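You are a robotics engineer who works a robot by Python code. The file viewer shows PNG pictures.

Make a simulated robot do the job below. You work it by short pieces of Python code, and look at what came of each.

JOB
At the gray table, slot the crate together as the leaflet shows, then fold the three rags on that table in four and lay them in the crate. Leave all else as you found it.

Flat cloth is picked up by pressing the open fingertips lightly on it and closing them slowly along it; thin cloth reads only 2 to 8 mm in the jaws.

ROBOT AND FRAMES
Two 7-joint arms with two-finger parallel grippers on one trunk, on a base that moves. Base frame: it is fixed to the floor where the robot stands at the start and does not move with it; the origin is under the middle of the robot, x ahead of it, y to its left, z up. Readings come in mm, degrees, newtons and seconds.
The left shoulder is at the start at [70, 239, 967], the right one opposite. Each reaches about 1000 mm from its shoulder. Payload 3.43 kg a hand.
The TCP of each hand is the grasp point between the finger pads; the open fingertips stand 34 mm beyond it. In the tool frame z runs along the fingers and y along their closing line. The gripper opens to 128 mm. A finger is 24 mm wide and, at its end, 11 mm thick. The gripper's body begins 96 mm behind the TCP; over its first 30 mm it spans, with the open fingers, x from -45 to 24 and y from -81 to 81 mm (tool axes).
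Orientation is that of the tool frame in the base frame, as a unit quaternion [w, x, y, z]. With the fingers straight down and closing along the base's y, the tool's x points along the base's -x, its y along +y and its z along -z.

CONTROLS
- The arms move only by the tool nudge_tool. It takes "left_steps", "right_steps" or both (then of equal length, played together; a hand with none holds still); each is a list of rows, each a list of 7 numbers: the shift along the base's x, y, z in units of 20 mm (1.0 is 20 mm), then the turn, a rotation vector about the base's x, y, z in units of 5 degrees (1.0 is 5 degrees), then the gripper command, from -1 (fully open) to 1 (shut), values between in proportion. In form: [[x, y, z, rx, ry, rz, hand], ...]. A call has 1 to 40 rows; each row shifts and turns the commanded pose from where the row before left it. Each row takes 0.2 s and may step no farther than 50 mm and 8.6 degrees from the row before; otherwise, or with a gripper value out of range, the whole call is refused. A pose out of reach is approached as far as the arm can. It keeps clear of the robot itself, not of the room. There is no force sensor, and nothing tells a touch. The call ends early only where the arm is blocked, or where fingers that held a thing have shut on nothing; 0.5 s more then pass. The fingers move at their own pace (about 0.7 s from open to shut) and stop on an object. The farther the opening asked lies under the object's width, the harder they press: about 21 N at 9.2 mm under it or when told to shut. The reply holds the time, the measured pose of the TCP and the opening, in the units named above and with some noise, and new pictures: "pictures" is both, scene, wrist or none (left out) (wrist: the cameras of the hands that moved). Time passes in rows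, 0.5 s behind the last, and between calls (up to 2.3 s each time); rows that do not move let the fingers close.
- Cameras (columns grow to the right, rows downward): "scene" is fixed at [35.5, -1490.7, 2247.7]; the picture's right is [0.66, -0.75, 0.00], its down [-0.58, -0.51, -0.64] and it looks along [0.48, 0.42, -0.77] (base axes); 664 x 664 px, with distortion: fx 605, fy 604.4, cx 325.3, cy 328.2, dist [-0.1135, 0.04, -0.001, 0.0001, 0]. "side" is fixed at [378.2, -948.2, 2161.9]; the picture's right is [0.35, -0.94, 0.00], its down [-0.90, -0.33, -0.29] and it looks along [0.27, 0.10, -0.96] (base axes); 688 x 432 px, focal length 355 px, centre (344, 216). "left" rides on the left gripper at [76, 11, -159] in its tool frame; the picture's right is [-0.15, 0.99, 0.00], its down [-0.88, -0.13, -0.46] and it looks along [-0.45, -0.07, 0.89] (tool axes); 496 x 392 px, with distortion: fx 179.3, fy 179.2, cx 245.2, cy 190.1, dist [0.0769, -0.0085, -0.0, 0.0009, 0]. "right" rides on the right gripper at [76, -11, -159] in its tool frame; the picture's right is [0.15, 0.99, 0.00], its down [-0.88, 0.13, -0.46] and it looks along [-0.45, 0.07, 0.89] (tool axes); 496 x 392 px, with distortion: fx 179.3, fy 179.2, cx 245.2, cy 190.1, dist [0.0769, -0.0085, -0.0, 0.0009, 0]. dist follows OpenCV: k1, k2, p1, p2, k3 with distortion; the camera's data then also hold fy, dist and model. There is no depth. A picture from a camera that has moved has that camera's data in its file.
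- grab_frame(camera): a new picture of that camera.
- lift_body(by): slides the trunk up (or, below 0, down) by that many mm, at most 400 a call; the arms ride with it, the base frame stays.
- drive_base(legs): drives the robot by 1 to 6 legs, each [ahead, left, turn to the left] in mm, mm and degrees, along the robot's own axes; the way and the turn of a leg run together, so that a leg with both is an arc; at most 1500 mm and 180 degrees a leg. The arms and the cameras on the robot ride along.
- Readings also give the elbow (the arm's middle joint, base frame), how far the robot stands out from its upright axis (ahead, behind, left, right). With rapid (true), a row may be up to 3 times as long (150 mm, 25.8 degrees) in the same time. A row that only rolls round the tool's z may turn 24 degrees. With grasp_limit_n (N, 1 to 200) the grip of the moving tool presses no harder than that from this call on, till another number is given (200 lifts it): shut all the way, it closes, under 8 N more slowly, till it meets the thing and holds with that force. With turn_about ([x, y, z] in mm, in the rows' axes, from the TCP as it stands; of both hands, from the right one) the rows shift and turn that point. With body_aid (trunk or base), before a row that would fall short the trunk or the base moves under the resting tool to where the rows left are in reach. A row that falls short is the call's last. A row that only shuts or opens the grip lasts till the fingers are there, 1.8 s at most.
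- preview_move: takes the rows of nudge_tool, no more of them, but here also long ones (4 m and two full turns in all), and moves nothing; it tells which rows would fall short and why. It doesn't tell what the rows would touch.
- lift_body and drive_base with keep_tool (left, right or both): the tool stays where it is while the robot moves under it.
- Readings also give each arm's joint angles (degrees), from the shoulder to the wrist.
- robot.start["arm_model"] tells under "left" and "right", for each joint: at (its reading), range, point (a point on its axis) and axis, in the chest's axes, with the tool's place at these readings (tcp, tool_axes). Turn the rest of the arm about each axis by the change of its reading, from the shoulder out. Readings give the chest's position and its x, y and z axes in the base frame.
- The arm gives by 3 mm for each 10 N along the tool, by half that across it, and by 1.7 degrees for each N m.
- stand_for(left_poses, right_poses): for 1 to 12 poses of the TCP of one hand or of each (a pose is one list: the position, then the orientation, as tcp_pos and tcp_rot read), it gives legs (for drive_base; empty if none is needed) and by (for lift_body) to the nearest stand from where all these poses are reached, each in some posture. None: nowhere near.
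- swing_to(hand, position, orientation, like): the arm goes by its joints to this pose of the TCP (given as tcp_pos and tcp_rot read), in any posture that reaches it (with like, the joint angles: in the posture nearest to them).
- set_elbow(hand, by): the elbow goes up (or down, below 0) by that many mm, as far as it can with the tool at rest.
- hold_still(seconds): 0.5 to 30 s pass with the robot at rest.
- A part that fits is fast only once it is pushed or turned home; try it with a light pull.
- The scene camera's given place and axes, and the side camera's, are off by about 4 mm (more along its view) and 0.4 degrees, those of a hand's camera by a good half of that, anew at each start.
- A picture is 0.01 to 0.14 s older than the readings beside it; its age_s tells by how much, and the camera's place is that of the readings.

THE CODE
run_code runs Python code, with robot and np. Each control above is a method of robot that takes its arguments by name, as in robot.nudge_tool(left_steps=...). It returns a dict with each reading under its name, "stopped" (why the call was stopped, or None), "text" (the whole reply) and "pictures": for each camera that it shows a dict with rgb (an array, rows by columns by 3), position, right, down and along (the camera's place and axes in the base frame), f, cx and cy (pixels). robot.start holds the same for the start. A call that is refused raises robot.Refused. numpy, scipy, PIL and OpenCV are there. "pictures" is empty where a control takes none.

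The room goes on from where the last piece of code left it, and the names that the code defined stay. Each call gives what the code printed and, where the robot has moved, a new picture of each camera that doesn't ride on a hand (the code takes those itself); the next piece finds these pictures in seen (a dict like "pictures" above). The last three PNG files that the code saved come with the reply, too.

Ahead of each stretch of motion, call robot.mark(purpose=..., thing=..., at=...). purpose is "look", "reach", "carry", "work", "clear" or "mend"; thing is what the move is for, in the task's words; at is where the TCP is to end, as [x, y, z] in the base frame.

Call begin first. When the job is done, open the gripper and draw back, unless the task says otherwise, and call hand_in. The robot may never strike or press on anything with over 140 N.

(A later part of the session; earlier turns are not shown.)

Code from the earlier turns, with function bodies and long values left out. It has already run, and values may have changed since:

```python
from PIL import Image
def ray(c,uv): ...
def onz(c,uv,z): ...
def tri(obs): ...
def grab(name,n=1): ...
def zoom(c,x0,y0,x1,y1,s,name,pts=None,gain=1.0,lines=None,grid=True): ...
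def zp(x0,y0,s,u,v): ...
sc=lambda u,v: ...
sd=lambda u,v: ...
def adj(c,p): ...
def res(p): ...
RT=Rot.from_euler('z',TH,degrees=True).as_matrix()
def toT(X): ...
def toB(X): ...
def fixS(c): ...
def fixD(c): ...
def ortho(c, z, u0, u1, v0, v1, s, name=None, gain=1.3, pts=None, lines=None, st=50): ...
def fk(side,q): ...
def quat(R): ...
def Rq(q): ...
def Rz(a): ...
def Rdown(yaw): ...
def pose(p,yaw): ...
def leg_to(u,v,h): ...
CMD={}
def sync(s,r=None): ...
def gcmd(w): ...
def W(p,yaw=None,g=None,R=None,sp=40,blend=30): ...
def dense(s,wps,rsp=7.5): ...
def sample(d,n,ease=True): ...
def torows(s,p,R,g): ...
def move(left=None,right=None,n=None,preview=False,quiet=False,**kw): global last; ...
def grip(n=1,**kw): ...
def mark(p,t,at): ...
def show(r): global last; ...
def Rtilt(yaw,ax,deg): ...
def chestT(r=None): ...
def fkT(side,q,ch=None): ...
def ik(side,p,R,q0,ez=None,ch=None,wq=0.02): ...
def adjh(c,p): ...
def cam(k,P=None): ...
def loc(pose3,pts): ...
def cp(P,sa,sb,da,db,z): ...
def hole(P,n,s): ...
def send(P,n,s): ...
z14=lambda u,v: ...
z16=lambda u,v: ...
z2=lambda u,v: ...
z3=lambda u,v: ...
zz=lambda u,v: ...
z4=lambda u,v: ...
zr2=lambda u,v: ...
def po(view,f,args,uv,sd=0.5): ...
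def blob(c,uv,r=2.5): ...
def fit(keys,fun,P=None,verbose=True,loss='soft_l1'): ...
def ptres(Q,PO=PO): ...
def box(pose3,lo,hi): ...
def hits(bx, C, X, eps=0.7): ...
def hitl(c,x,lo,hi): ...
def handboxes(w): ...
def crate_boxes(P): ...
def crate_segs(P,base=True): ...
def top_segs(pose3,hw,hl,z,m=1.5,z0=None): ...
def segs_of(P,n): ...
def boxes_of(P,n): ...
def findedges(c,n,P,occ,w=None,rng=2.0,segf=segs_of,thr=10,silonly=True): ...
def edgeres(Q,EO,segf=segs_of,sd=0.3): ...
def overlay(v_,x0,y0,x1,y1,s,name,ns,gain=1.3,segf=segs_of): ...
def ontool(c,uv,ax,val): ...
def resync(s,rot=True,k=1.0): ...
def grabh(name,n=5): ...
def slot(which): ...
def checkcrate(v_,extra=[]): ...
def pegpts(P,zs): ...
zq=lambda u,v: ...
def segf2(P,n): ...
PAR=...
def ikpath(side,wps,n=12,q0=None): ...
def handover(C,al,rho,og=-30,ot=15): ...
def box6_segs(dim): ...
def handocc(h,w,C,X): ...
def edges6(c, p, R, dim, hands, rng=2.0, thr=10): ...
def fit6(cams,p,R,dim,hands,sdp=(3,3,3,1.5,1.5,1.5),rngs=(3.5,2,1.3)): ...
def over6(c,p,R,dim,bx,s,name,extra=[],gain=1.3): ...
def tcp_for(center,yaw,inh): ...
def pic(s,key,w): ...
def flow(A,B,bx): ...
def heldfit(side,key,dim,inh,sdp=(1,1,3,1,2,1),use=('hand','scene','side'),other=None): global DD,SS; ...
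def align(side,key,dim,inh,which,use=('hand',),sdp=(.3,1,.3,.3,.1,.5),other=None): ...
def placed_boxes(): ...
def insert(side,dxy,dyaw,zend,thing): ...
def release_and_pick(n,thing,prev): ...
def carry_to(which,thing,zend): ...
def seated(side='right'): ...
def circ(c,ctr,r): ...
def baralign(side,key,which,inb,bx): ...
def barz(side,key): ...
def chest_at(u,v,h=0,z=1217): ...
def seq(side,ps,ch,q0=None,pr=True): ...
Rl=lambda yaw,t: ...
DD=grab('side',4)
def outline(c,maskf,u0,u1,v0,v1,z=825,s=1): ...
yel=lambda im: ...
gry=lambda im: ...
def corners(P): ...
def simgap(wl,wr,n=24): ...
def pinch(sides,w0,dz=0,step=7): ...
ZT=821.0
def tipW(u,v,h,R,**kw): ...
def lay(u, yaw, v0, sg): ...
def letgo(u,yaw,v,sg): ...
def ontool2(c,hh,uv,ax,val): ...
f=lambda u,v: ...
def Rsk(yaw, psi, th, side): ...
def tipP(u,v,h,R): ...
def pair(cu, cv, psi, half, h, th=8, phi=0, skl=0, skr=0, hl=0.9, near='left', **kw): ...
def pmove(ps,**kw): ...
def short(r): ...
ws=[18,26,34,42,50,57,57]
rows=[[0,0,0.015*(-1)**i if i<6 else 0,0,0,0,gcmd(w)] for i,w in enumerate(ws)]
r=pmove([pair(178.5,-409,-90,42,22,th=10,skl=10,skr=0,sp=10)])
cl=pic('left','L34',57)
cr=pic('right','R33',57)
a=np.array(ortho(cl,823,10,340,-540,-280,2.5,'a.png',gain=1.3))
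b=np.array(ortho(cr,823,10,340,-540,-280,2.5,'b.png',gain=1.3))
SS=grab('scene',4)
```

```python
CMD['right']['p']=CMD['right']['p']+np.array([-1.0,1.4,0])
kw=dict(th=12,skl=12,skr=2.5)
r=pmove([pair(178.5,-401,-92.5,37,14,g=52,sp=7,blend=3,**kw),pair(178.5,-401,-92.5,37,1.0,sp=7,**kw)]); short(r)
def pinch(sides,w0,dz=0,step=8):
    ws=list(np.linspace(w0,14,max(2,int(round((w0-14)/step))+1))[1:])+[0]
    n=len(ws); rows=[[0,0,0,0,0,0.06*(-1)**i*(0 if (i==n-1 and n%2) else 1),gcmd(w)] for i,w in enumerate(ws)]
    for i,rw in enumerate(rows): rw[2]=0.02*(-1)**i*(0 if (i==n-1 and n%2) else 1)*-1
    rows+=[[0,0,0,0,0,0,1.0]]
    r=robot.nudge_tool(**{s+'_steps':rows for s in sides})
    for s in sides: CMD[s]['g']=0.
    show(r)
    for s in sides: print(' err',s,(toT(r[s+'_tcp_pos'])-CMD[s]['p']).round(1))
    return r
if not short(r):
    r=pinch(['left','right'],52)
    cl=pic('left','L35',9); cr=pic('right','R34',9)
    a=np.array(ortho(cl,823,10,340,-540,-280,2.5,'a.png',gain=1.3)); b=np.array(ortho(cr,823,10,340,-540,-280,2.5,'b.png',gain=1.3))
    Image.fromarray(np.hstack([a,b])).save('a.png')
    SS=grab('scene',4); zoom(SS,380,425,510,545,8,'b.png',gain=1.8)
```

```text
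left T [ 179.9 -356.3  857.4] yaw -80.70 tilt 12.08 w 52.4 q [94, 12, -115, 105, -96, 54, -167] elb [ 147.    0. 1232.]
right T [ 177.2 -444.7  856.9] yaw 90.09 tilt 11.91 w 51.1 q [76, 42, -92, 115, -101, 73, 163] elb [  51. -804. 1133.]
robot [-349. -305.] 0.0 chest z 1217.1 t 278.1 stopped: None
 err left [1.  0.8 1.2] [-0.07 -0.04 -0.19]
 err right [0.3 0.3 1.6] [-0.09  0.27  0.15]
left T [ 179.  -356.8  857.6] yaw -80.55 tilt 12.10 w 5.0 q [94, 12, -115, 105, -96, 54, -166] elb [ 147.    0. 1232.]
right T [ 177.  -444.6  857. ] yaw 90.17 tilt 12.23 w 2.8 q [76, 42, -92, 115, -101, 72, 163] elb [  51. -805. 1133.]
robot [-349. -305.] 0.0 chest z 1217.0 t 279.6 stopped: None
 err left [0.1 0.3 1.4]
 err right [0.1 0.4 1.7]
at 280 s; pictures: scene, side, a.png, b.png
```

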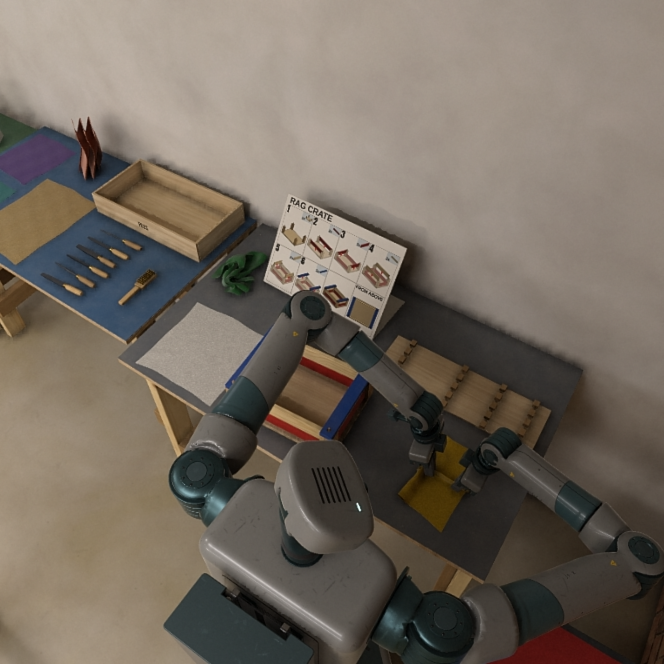

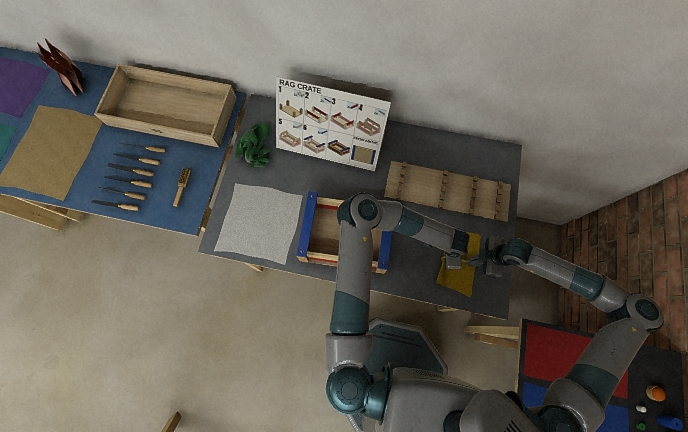

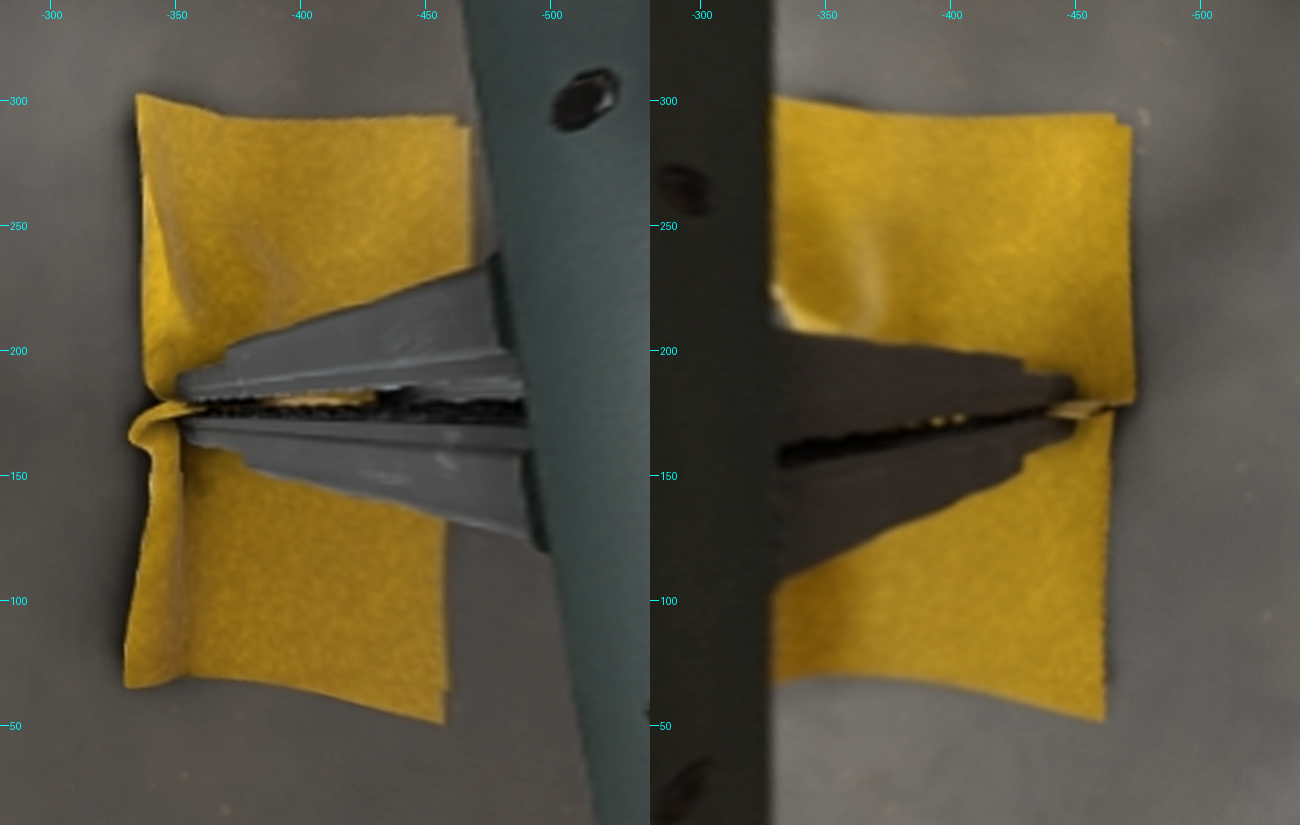

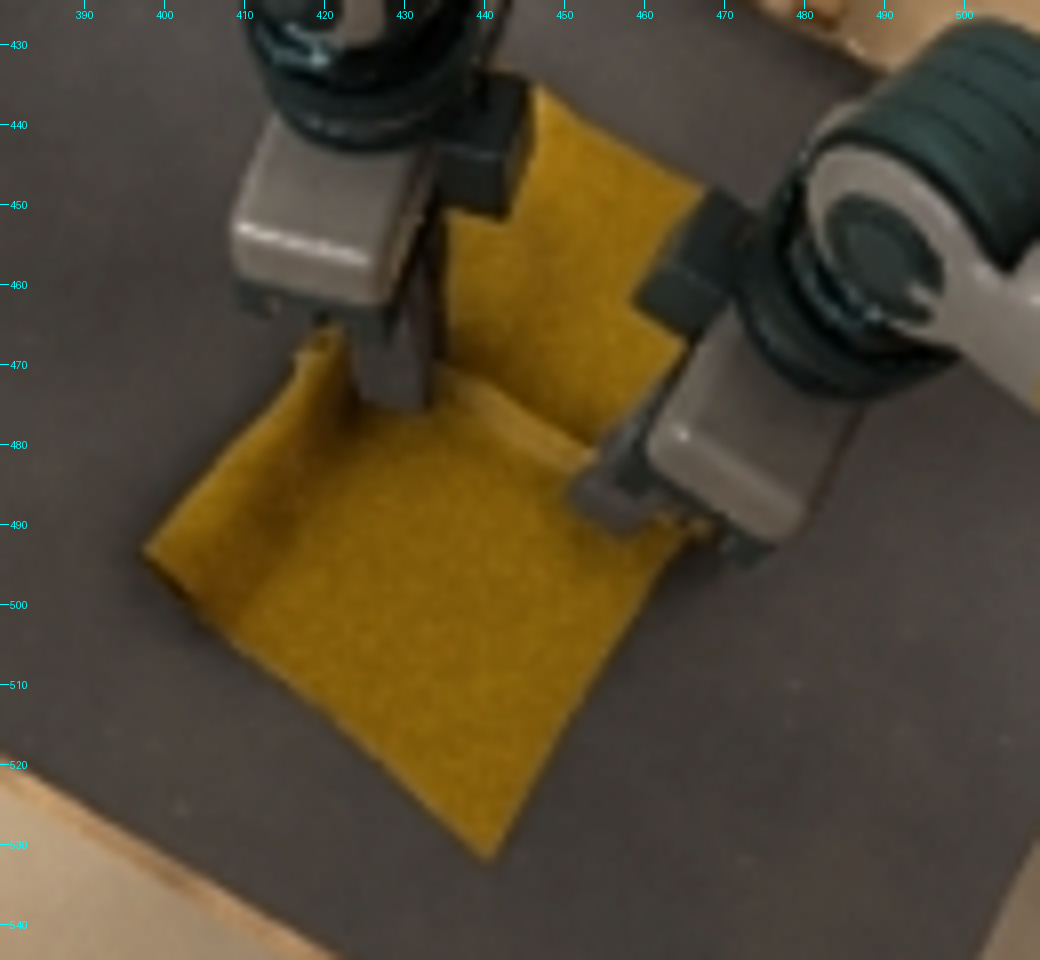

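```python
ps=[pair(178.5,-401,-92.5,37,45,th=12,skl=12,skr=2.5,sp=14,blend=10),pair(178.5,-401,-88,37,140,th=12,skl=8,skr=0,sp=20,blend=20),pair(170,-401,-45,37,215,th=12,sp=22,blend=20),pair(160,-401,3.6,37,272,th=12,sp=22)]
mark('work','yellow rag, second fold',ps[-1]['right']['p'])
r=pmove(ps,preview=True)
```

```text
22 rows: every row is in reach
at 280 s; pictures: scene, side
```

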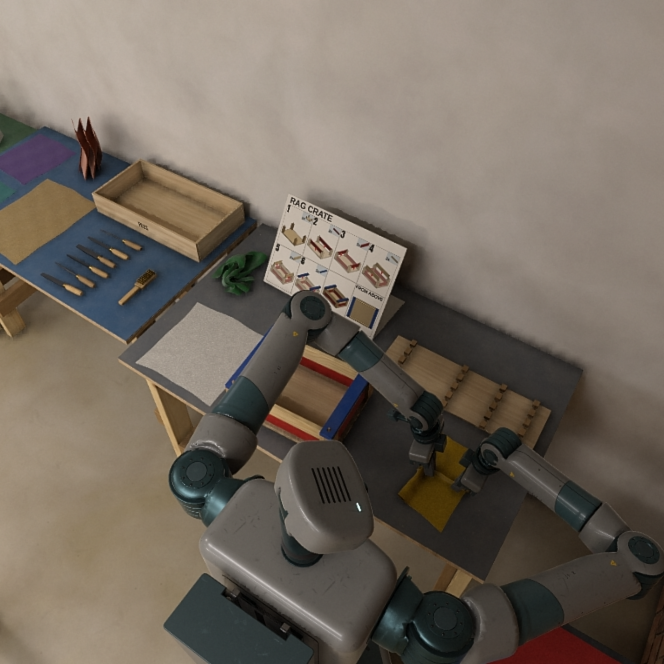

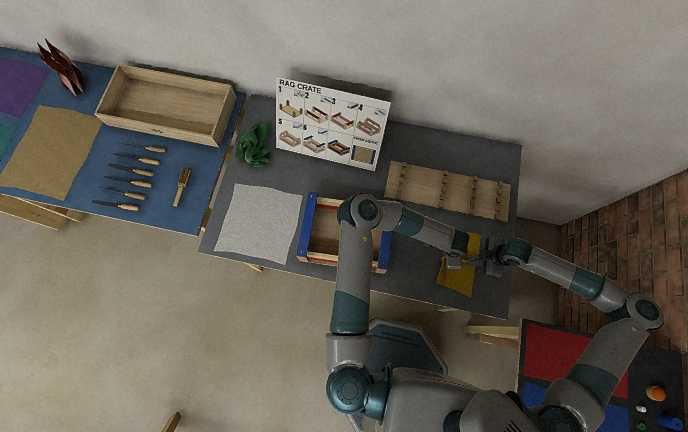

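```python
from scipy.interpolate import PchipInterpolator
PK=['cu','cv','psi','half','h','th','phi','skl','skr','g']
def pairpath(keys,ns,preview=False,near='left',fn=None,**kw):
    # keys[0] is the present state; ns: rows for each stretch
    fn=fn or pair
    full=[dict(th=8,phi=0,skl=0,skr=0,g=0)|keys[0]]
    for k in keys[1:]: full.append(full[-1]|k)
    T=np.r_[0,np.cumsum(ns)]; n=int(T[-1]); f=PchipInterpolator(T,[[k[x] for x in PK] for k in full])
    w=np.ones(n)
    if n>=4: w[0]=0.6; w[-1]=0.5
    t=np.cumsum(w)/w.sum()*T[-1]; sm={s:[[],[],[]] for s in('left','right')}
    for x in f(t):
        d=dict(zip(PK,x)); g=d.pop('g'); o=fn(near=near,**d)
        for s in sm: sm[s][0].append(o[s]['p']); sm[s][1].append(o[s]['R']); sm[s][2].append(0. if abs(g)<1e-6 else g)
    if preview:
        r=robot.preview_move(**{s+'_steps':torows(s,*sm[s]) for s in sm}); print(n,'rows:',r['text']); return r
    global PS
    for i in range(0,n,40):
        r=robot.nudge_tool(**{s+'_steps':torows(s,*[x[i:i+40] for x in sm[s]]) for s in sm},**kw); j=min(i+40,n)-1
        for s in sm: CMD[s]={'p':sm[s][0][j],'R':sm[s][1][j],'g':sm[s][2][j]}
        if short(r): print(r['text']); break
    PS=full[-1]; show(r)
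    for s in sm: print(' err',s,(toT(r[s+'_tcp_pos'])-CMD[s]['p']).round(1))
    return r
PS=dict(cu=178.5,cv=-401,psi=-92.5,half=37,h=1.0,th=12,skl=12,skr=2.5,g=0)
keys=[PS,dict(h=45),dict(h=140,psi=-86,skl=7,skr=0),dict(cu=160,h=272,psi=3.6,skl=0)]
r=pairpath(keys,[3,5,14])
cl=pic('left','L36',5); cr=pic('right','R35',5)
zoom(cl,130,60,370,250,3,'a.png',gain=1.3); zoom(cr,130,60,370,250,3,'b.png',gain=1.3)
DD=grab('side',3); zoom(DD,410,190,540,320,7,'c.png',gain=1.5)
```

```text
Traceback (most recent call last):
  File "code91", line 28, in <module>
    r=pairpath(keys,[3,5,14])
  File "code91", line 20, in pairpath
    r=robot.nudge_tool(**{s+'_steps':torows(s,*[x[i:i+40] for x in sm[s]]) for s in sm},**kw); j=min(i+40,n)-1
Refused: row 19 steps farther than a row can; nothing moved
at 280 s; pictures: scene, side
```

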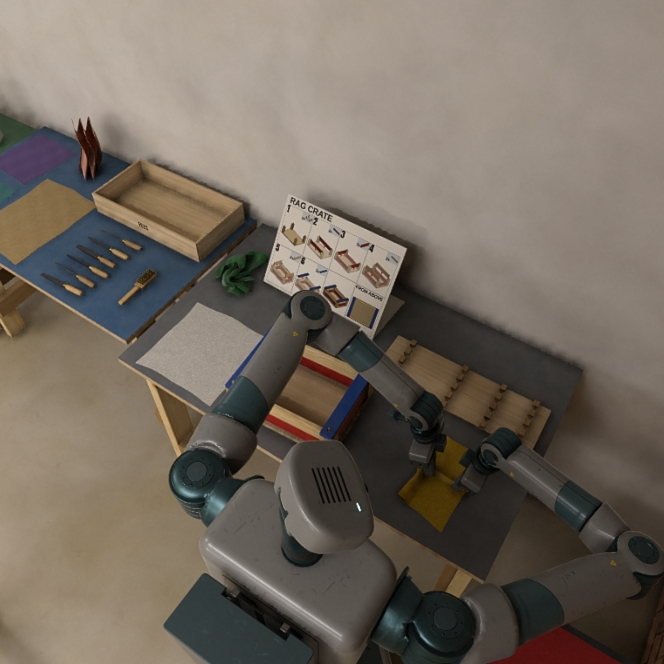

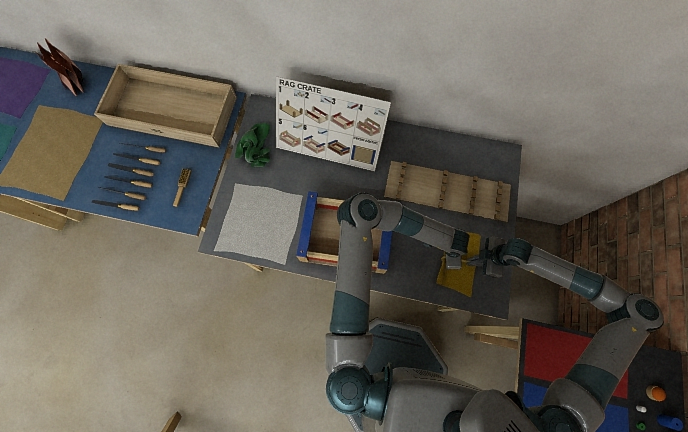

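```python
keys=[PS,dict(h=45),dict(h=140,psi=-84,skl=6,skr=0),dict(cu=170,h=215,psi=-40,skl=0),dict(cu=160,h=272,psi=3.6)]
r=pairpath(keys,[3,5,8,8])
cl=pic('left','L36',5); cr=pic('right','R35',5)
zoom(cl,130,60,370,250,3,'a.png',gain=1.3); zoom(cr,130,60,370,250,3,'b.png',gain=1.3)
DD=grab('side',3); zoom(DD,410,190,540,320,7,'c.png',gain=1.5)
```

```text
left T [ 116.1 -402.9 1127.5] yaw 3.55 tilt 12.26 w 2.5 q [128, 1, -106, 109, -69, 69, -76] elb [  63.  -88. 1477.]
right T [ 204.3 -398.4 1126.3] yaw -176.54 tilt 11.76 w 2.5 q [104, 26, -88, 96, -66, 100, 69] elb [ 109. -700. 1316.]
robot [-349. -305.] 0.0 chest z 1217.2 t 285.0 stopped: None
 err left [0.1 0.9 0.3]
 err right [ 0.3 -0.2  0. ]
at 285 s; pictures: scene, side, a.png, b.png, c.png
```

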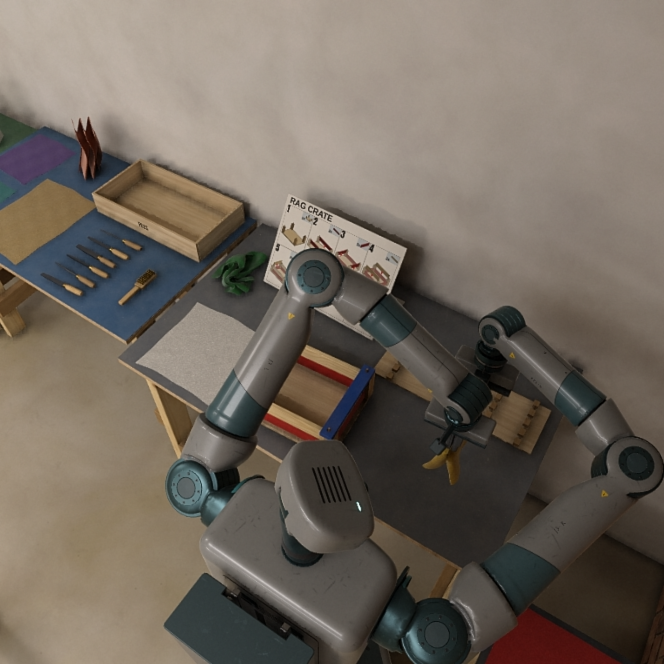

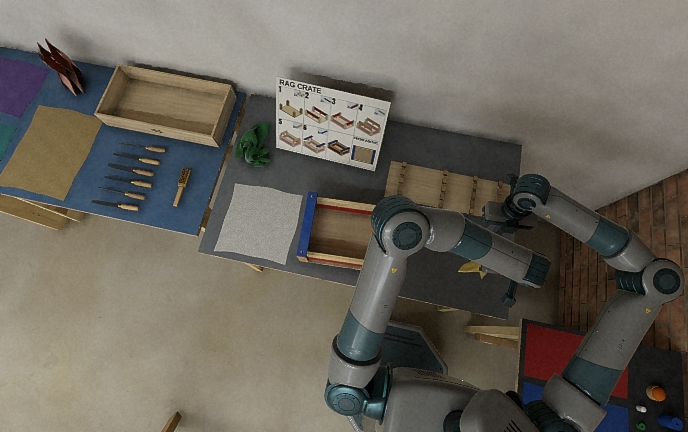

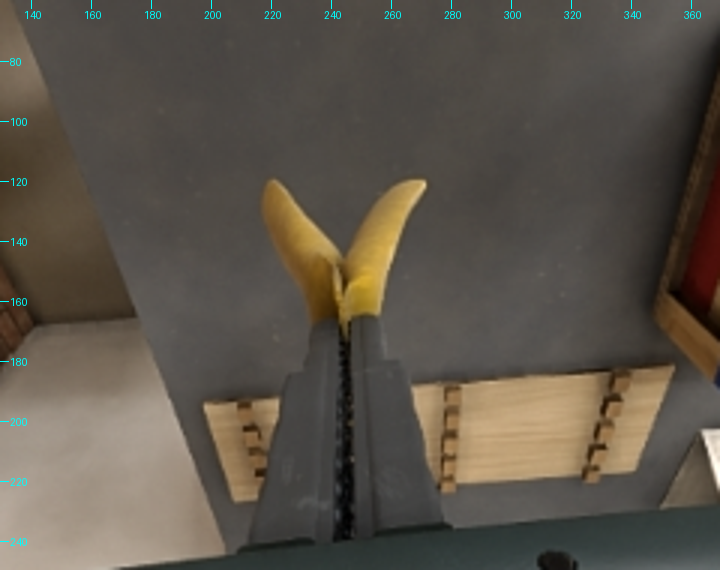

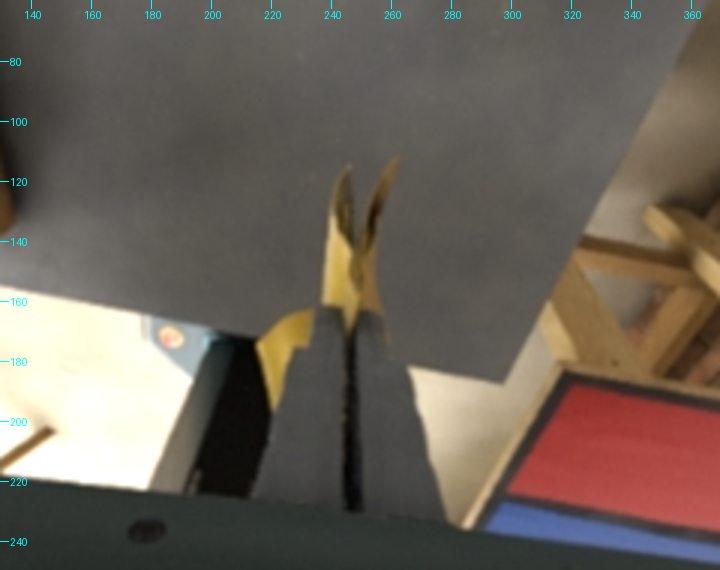

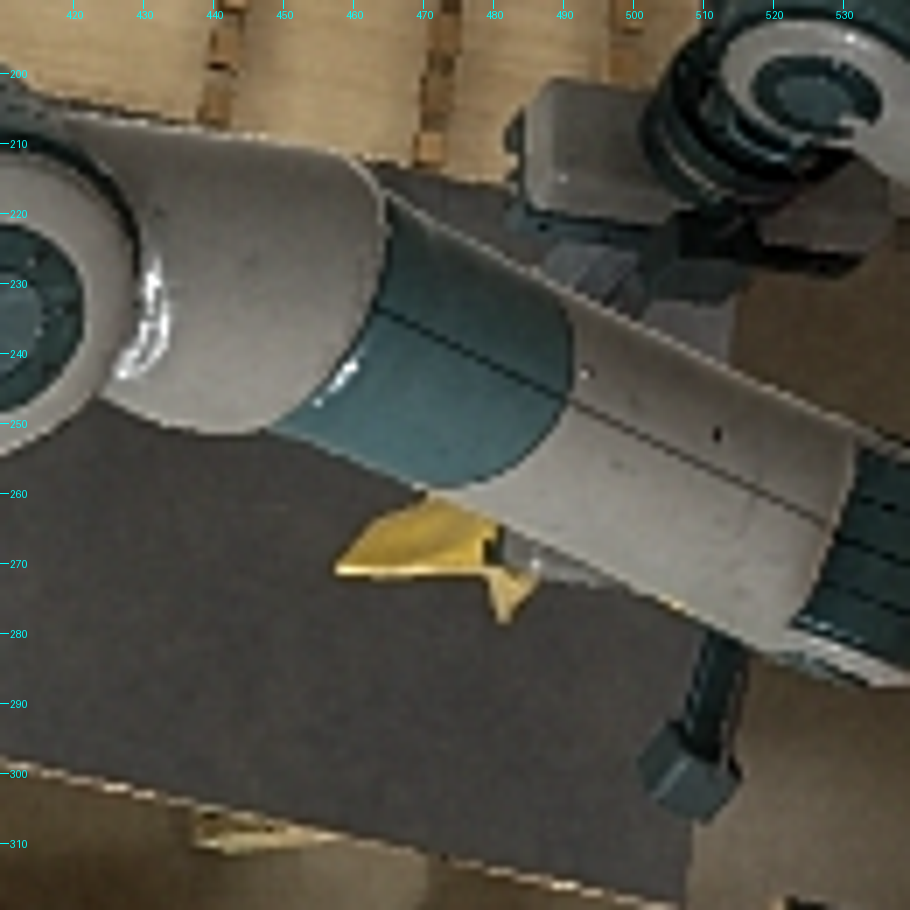

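```python
def handpts(w):
    P=[]
    def bx(lo,hi,n=(3,5,5)):
        g=np.meshgrid(*[np.linspace(a,b,k) for a,b,k in zip(lo,hi,n)]); P.append(np.stack([x.ravel() for x in g],1))
    bx((-12,-w/2-11,-11),(12,w/2+11,34),(3,2,6)); bx((-13,-w/2-17,-96),(13,w/2+17,-11),(3,2,14)); bx((-28,-max(63,w/2+20),-145),(25,max(63,w/2+20),-96),(6,14,3)); bx((-47,-18,-152),(-28,18,-104),(2,3,2)); bx((55,-32,-190),(105,32,-145),(3,3,2))
    return np.vstack(P)
def crate_solid():
    c=PAR['crate']; o=[box(c,(s*103-6,-140,834),(s*103+6,140,924)) for s in(-1,1)]+[box(c,(-120,s*143-17,925),(120,s*143+17,937.5)) for s in(-1,1)]+[box(c,(-100,s*143-6,834),(100,s*143+6,924)) for s in(-1,1)]
    return o+crate_boxes(PAR)[1:]
def clear_of(p,R,w,bxs=None):
    X=p+handpts(w)@(RT.T@R).T; m=1e9
    for q,lo,hi in (bxs or crate_solid()):
        a=np.radians(q[2]); M=np.array([[np.cos(a),np.sin(a),0],[-np.sin(a),np.cos(a),0],[0,0,1]]); x=(X-[q[0],q[1],0])@M.T
        m=min(m,np.linalg.norm(np.maximum(np.maximum(lo-x,x-hi),0),axis=1).min())
    return m,X[:,2].min()-ZT
def checkkeys(keys,ns,near='left',fn=None):
    fn=fn or pair
    full=[dict(th=8,phi=0,skl=0,skr=0,g=0)|keys[0]]
    for k in keys[1:]: full.append(full[-1]|k)
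    T=np.r_[0,np.cumsum(ns)]; f=PchipInterpolator(T,[[k[x] for x in PK] for k in full]); out=[]
    for x in f(np.arange(1,T[-1]+1)):
        d=dict(zip(PK,x)); g=d.pop('g'); o=fn(near=near,**d); out.append([round(min(clear_of(o[s]['p'],o[s]['R'],max(g,4))[k] for s in o)) for k in(0,1)])
    print('clearance (crate, table):',out)
def cr_(b,a=0):
    q=loc(PAR['crate'],[a,b,0])[0]; return dict(cu=q[0],cv=q[1])
mark('carry','yellow rag',[*loc(PAR['crate'],[37,40,876])[0]])
leg=leg_to(-333,60,0); r=robot.drive_base(legs=[leg]); show(r)
for s in('left','right'): sync(s); resync(s)
def estPS(PS,near='left'):
    a,b=[CMD[s]['p']+34*(RT.T@CMD[s]['R'][:,2]) for s in([near]+[x for x in('left','right') if x!=near])]
    return PS|dict(cu=(a[0]+b[0])/2,cv=(a[1]+b[1])/2,psi=PS['psi']+(np.degrees(np.arctan2(b[1]-a[1],b[0]-a[0]))-PS['psi']+180)%360-180,h=(a[2]+b[2])/2-ZT-0.45)
PS=estPS(PS); print(PS)
keys=[PS,cr_(-68)|dict(h=205,psi=3.6),cr_(-84)|dict(h=140,phi=12),cr_(-66)|dict(h=124,phi=20),cr_(-20)|dict(h=108,phi=20),cr_(12)|dict(h=70,phi=16),cr_(42)|dict(h=21,phi=11)]
ns=[3,4,2,3,3,5]
checkkeys(keys,ns); r=pairpath(keys,ns,preview=True)
```

```text
left T [ 132.   -39.  1127.3] yaw 3.45 tilt 12.25 w 2.5 q [128, 1, -106, 109, -69, 69, -76] elb [  79.  276. 1477.]
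right T [ 219.7  -34.  1127.1] yaw -176.23 tilt 12.05 w 2.5 q [104, 26, -88, 96, -65, 101, 69] elb [ 124. -335. 1317.]
robot [-336.   60.] -0.4 chest z 1217.2 t 288.0 stopped: None
resync left [-0.01 -0.53  0.14] [-0.04  0.09  0.01]
resync right [ 1.05 -1.33 -0.37] [ 0.2  -0.   -0.02]
{'th': 12, 'phi': 0, 'skl': 0, 'skr': 0, 'g': 0, 'cu': np.float64(176.39803963928694), 'cv': np.float64(-37.46216732325359), 'psi': np.float64(2.4497376366349783), 'half': 37, 'h': np.float64(272.3895464940968)}
clearance (crate, table): [[136, 245], [115, 223], [97, 203], [80, 183], [62, 165], [47, 148], [37, 135], [39, 125], [48, 117], [49, 112], [48, 107], [47, 101], [44, 91], [40, 77], [37, 64], [35, 53], [33, 43], [26, 33], [19, 24], [12, 16]]
20 rows: every row is in reach
at 288 s; pictures: scene, side
```

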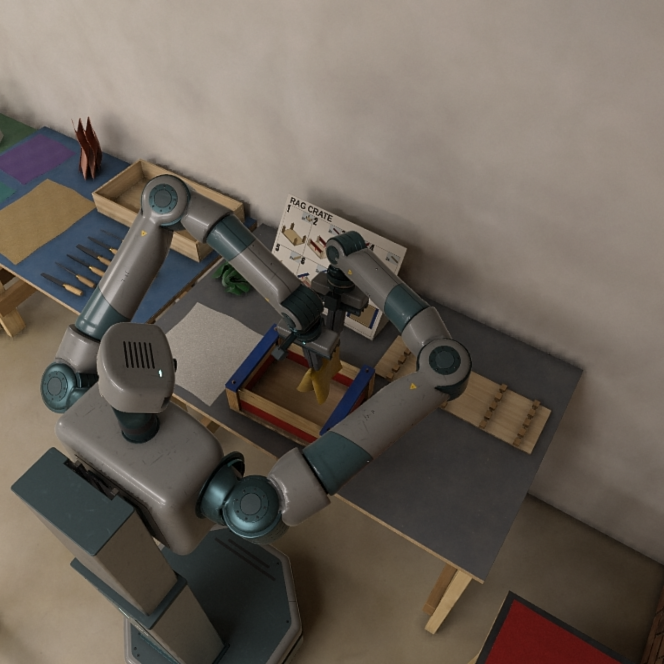

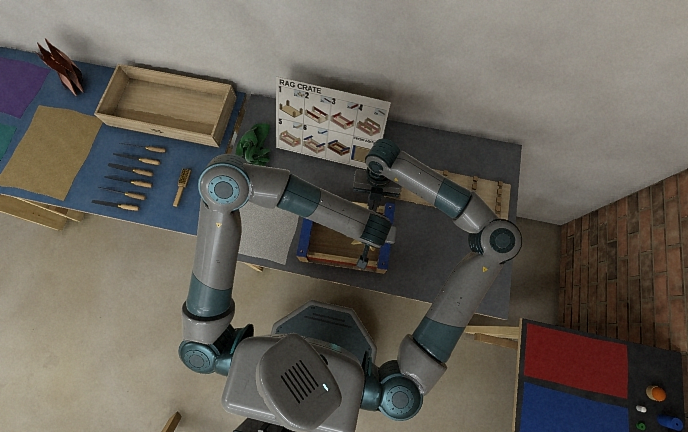

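```python
r=pairpath(keys[:5],ns[:4])
cl=pic('left','L37',3); cr=pic('right','R36',3)
zoom(cl,130,60,370,250,3,'a.png',gain=1.5); zoom(cr,130,60,370,250,3,'b.png',gain=1.5)
```

```text
left T [133.7  24.9 960.8] yaw 7.78 tilt 23.04 w 2.5 q [112, 14, -121, 130, -115, 47, -49] elb [ 134.  379. 1361.]
right T [220.6  31.2 960.6] yaw 179.73 tilt 23.13 w 2.5 q [97, 7, -105, 88, -76, 98, 77] elb [ 164. -202. 1259.]
robot [-336.   60.] -0.4 chest z 1217.3 t 292.5 stopped: None
 err left [-0.3  0.4 -0.4]
 err right [-1.4  1.1  0.3]
at 293 s; pictures: scene, side, a.png, b.png
```

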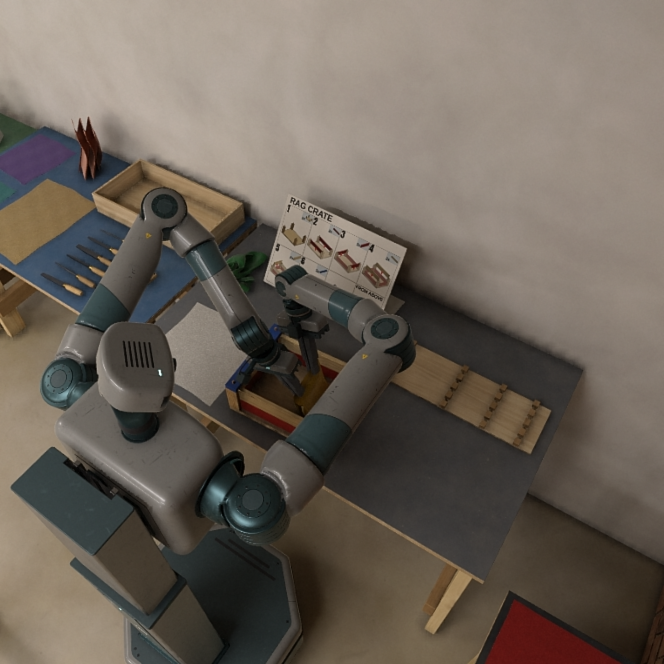

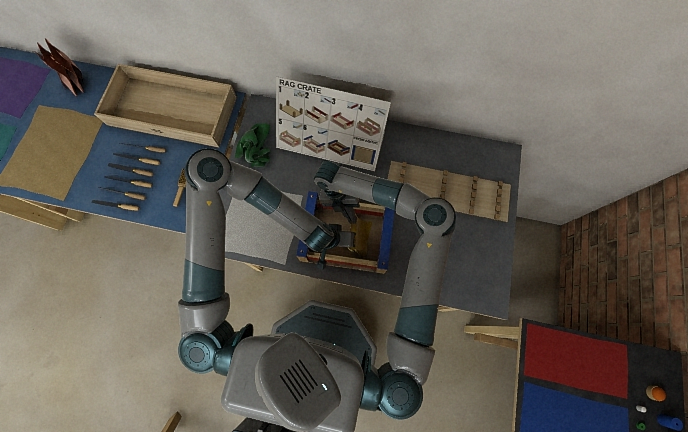

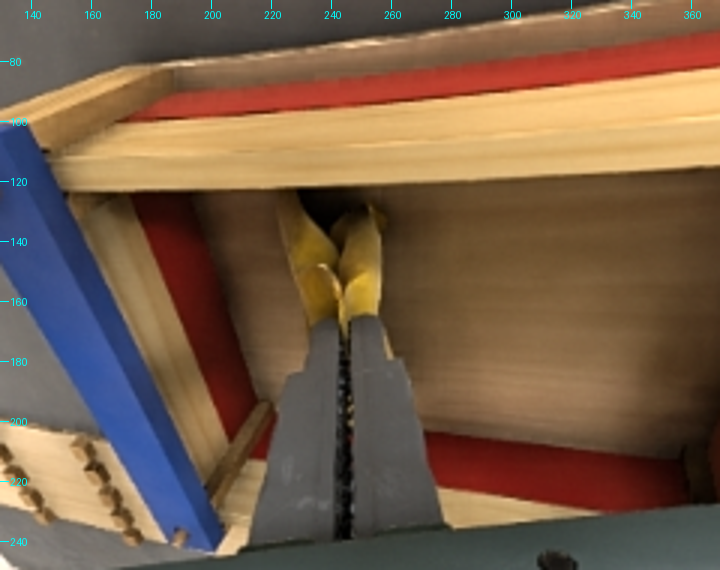

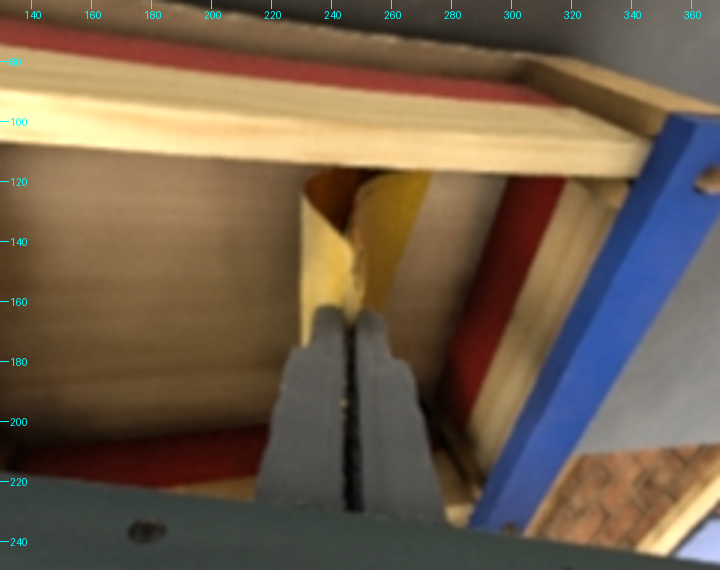

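```python
print(toT(onz(cl,[[254,128],[258,134]],835)).round(),PS)
r=pairpath([PS,cr_(0)|dict(h=96,phi=18),cr_(24)|dict(h=62,phi=15),cr_(44)|dict(h=21,phi=11)],[2,3,4])
cl=pic('left','L38',3); cr=pic('right','R37',3)
zoom(cl,130,60,370,250,3,'a.png',gain=1.8); zoom(cr,130,60,370,250,3,'b.png',gain=1.8)
```

```text
[[126.  -2. 835.]
 [134.   3. 835.]] {'th': 12, 'phi': 20, 'skl': 0, 'skr': 0, 'g': 0, 'cu': np.float64(178.72696842306522), 'cv': np.float64(15.922294389269613), 'psi': 3.6, 'half': 37, 'h': 108}
left T [130.5  84.4 877.6] yaw 5.84 tilt 16.25 w 2.8 q [105, 15, -128, 129, -121, 52, -51] elb [ 149.  388. 1306.]
right T [216.7  89.9 874.8] yaw -178.85 tilt 16.45 w 2.5 q [88, 4, -105, 83, -81, 88, 76] elb [ 166. -175. 1194.]
robot [-336.   60.] -0.4 chest z 1216.7 t 295.6 stopped: None
 err left [0.1 1.  2.1]
 err right [-1.6  1.   0.2]
at 296 s; pictures: scene, side, a.png, b.png
```

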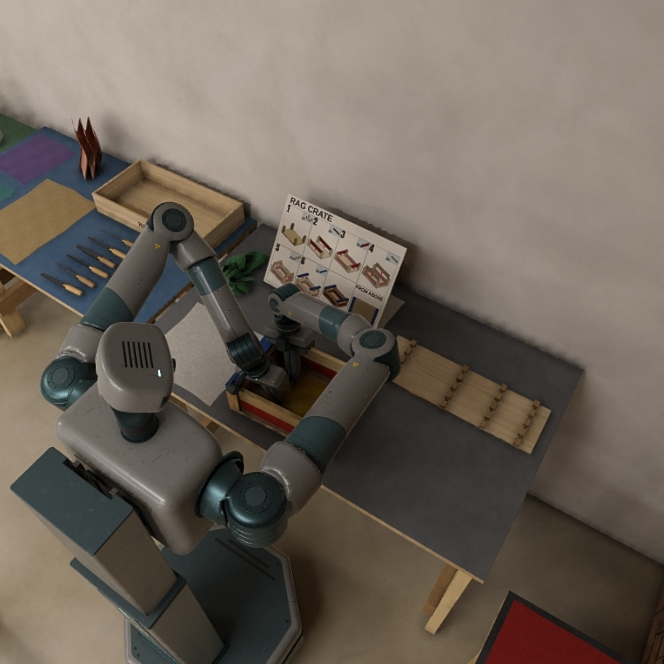

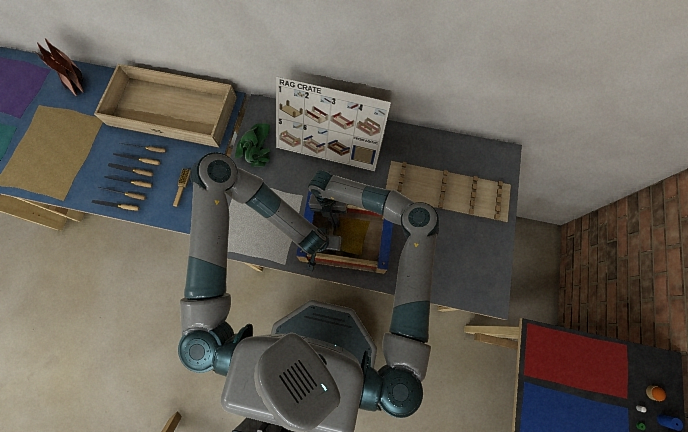

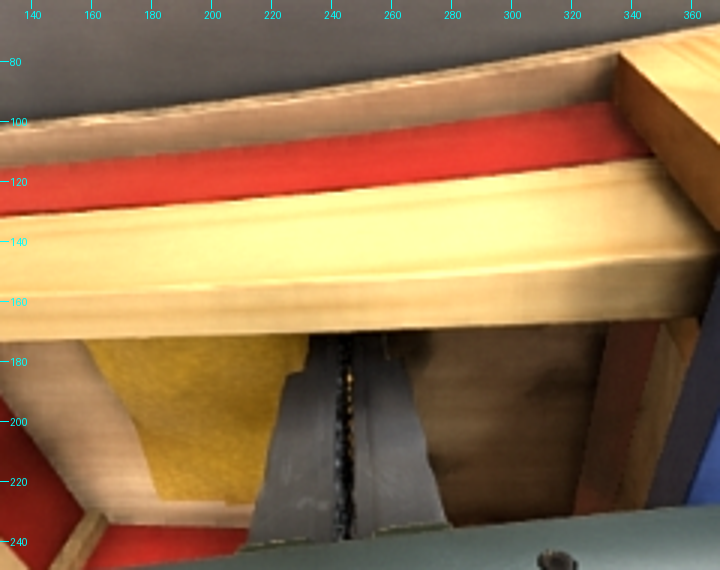

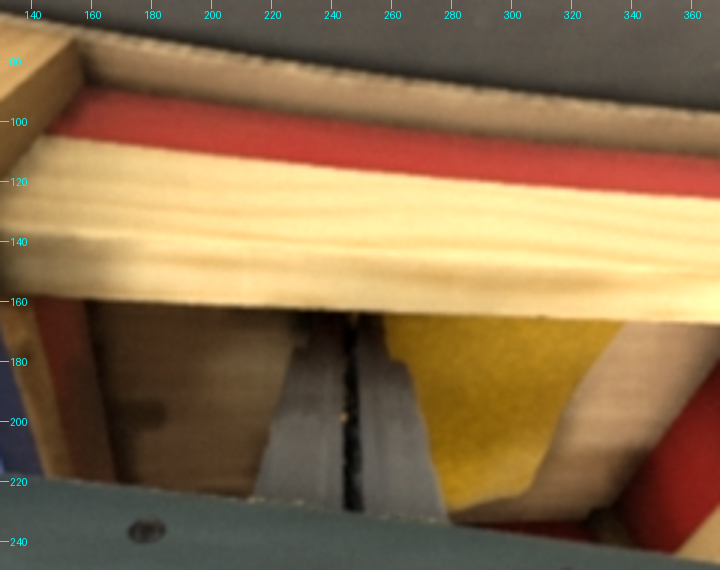

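```python
mark('clear','yellow rag',[*loc(PAR['crate'],[37,40,1050])[0]])
keys=[PS,cr_(46)|dict(h=27,phi=10,g=20),cr_(47)|dict(h=28,phi=9,g=20),cr_(72)|dict(h=33,phi=5,g=20),cr_(66)|dict(h=80,phi=0,g=24),cr_(40)|dict(h=200,half=45,th=8,g=40)]; ns=[1,2,3,3,4]
checkkeys(keys,ns); r=pairpath(keys,ns)
cl=pic('left','L39',40); cr=pic('right','R38',40)
a=np.array(ortho(cl,838,40,320,-130,200,2,'a.png',gain=1.5)); b=np.array(ortho(cr,838,40,320,-130,200,2,'b.png',gain=1.5))
Image.fromarray(np.hstack([a,b])).save('a.png')
zoom(cl,130,60,370,250,4,'b.png',gain=1.5)
```

```text
clearance (crate, table): [[16, 21], [17, 22], [18, 22], [18, 24], [20, 26], [20, 29], [24, 38], [28, 57], [31, 78], [40, 101], [46, 129], [67, 162], [99, 198]]
left T [ 125.4   73.  1055.7] yaw 3.41 tilt 8.10 w 39.7 q [123, 14, -113, 124, -78, 65, -74] elb [ 100.  376. 1436.]
right T [ 223.6   79.2 1055.2] yaw -176.47 tilt 7.86 w 40.6 q [100, 13, -93, 92, -73, 91, 76] elb [ 155. -244. 1293.]
robot [-336.   60.] -0.4 chest z 1217.9 t 299.1 stopped: None
 err left [0.  0.3 0.1]
 err right [-1.   0.3  0.5]
at 299 s; pictures: scene, side, a.png, b.png
```

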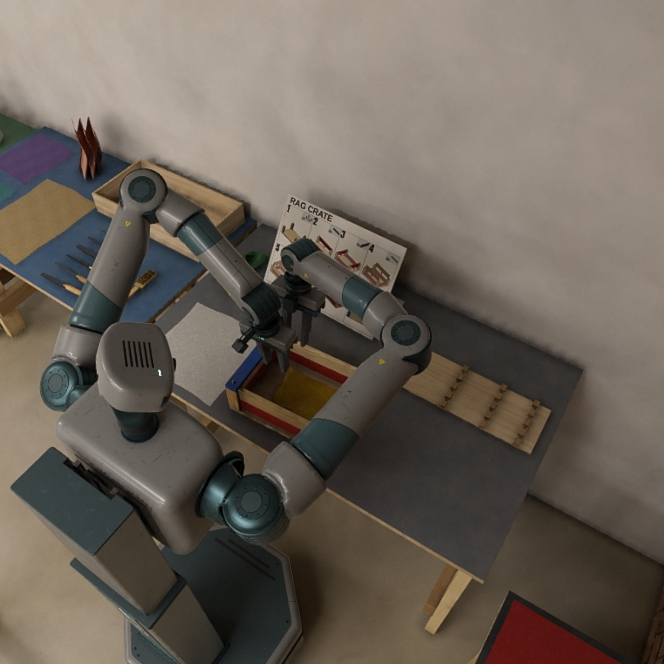

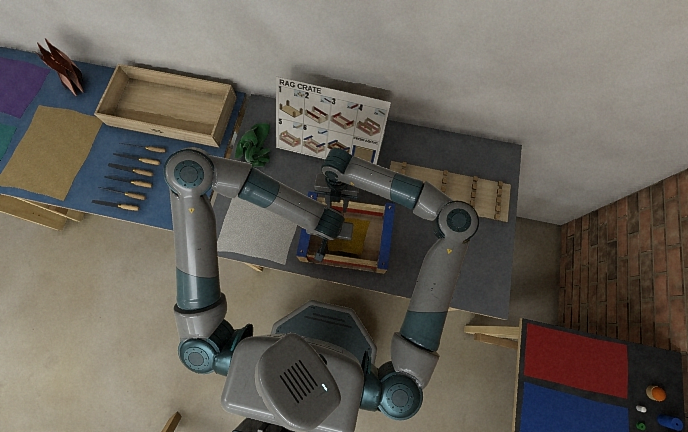

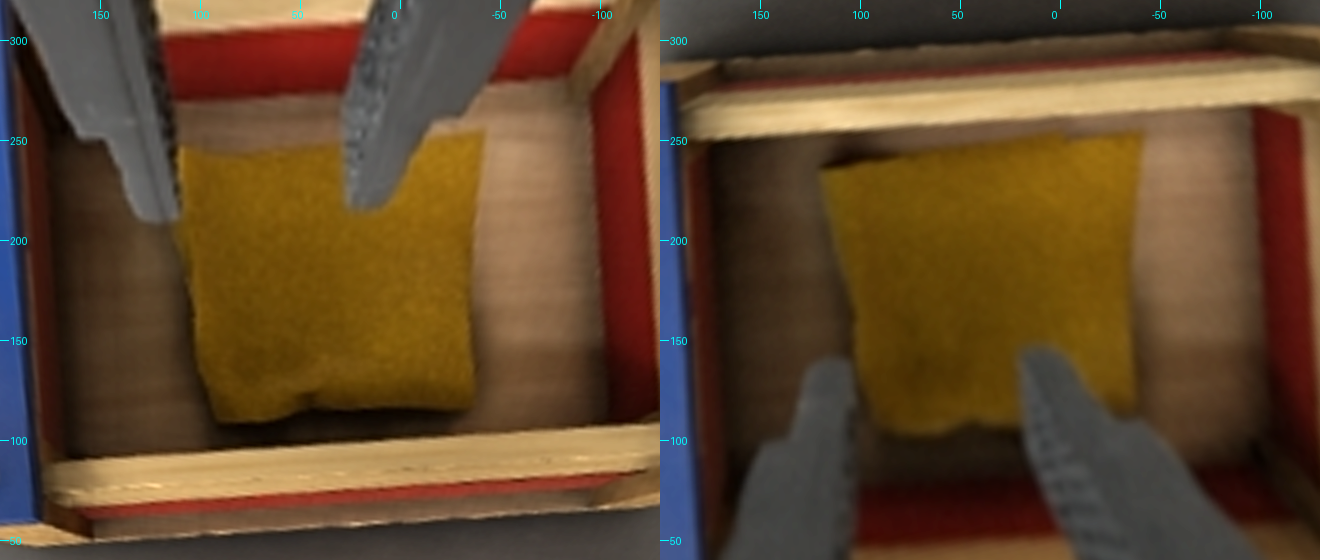

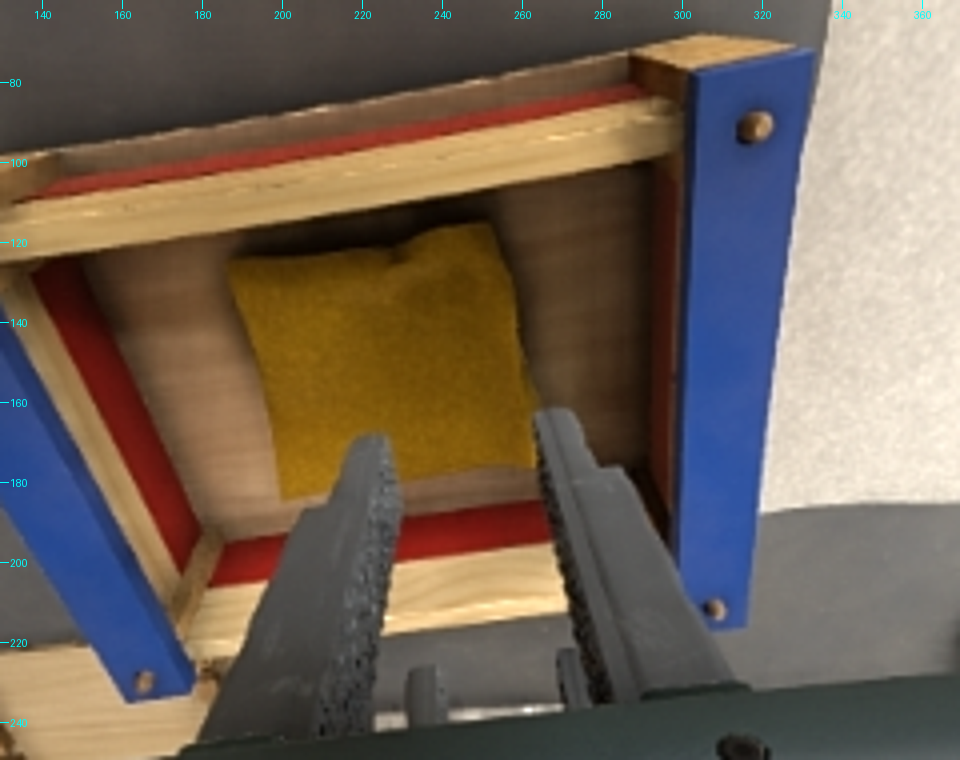

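```python
c=grab('scene',3); c['name']='scene'; cs=cam(c)
d=grab('side',3); d['name']='side'; cd=cam(d)
ortho(cs,ZT,-50,730,-620,640,0.9,'o_scene.png',gain=1.2)
ortho(cd,ZT,-50,730,-620,640,0.9,'o_side.png',gain=1.2)
zoom(cs,0,0,664,664,1,'scene_full.png')
```

```text
at 299 s; pictures: o_scene.png, o_side.png, scene_full.png
```

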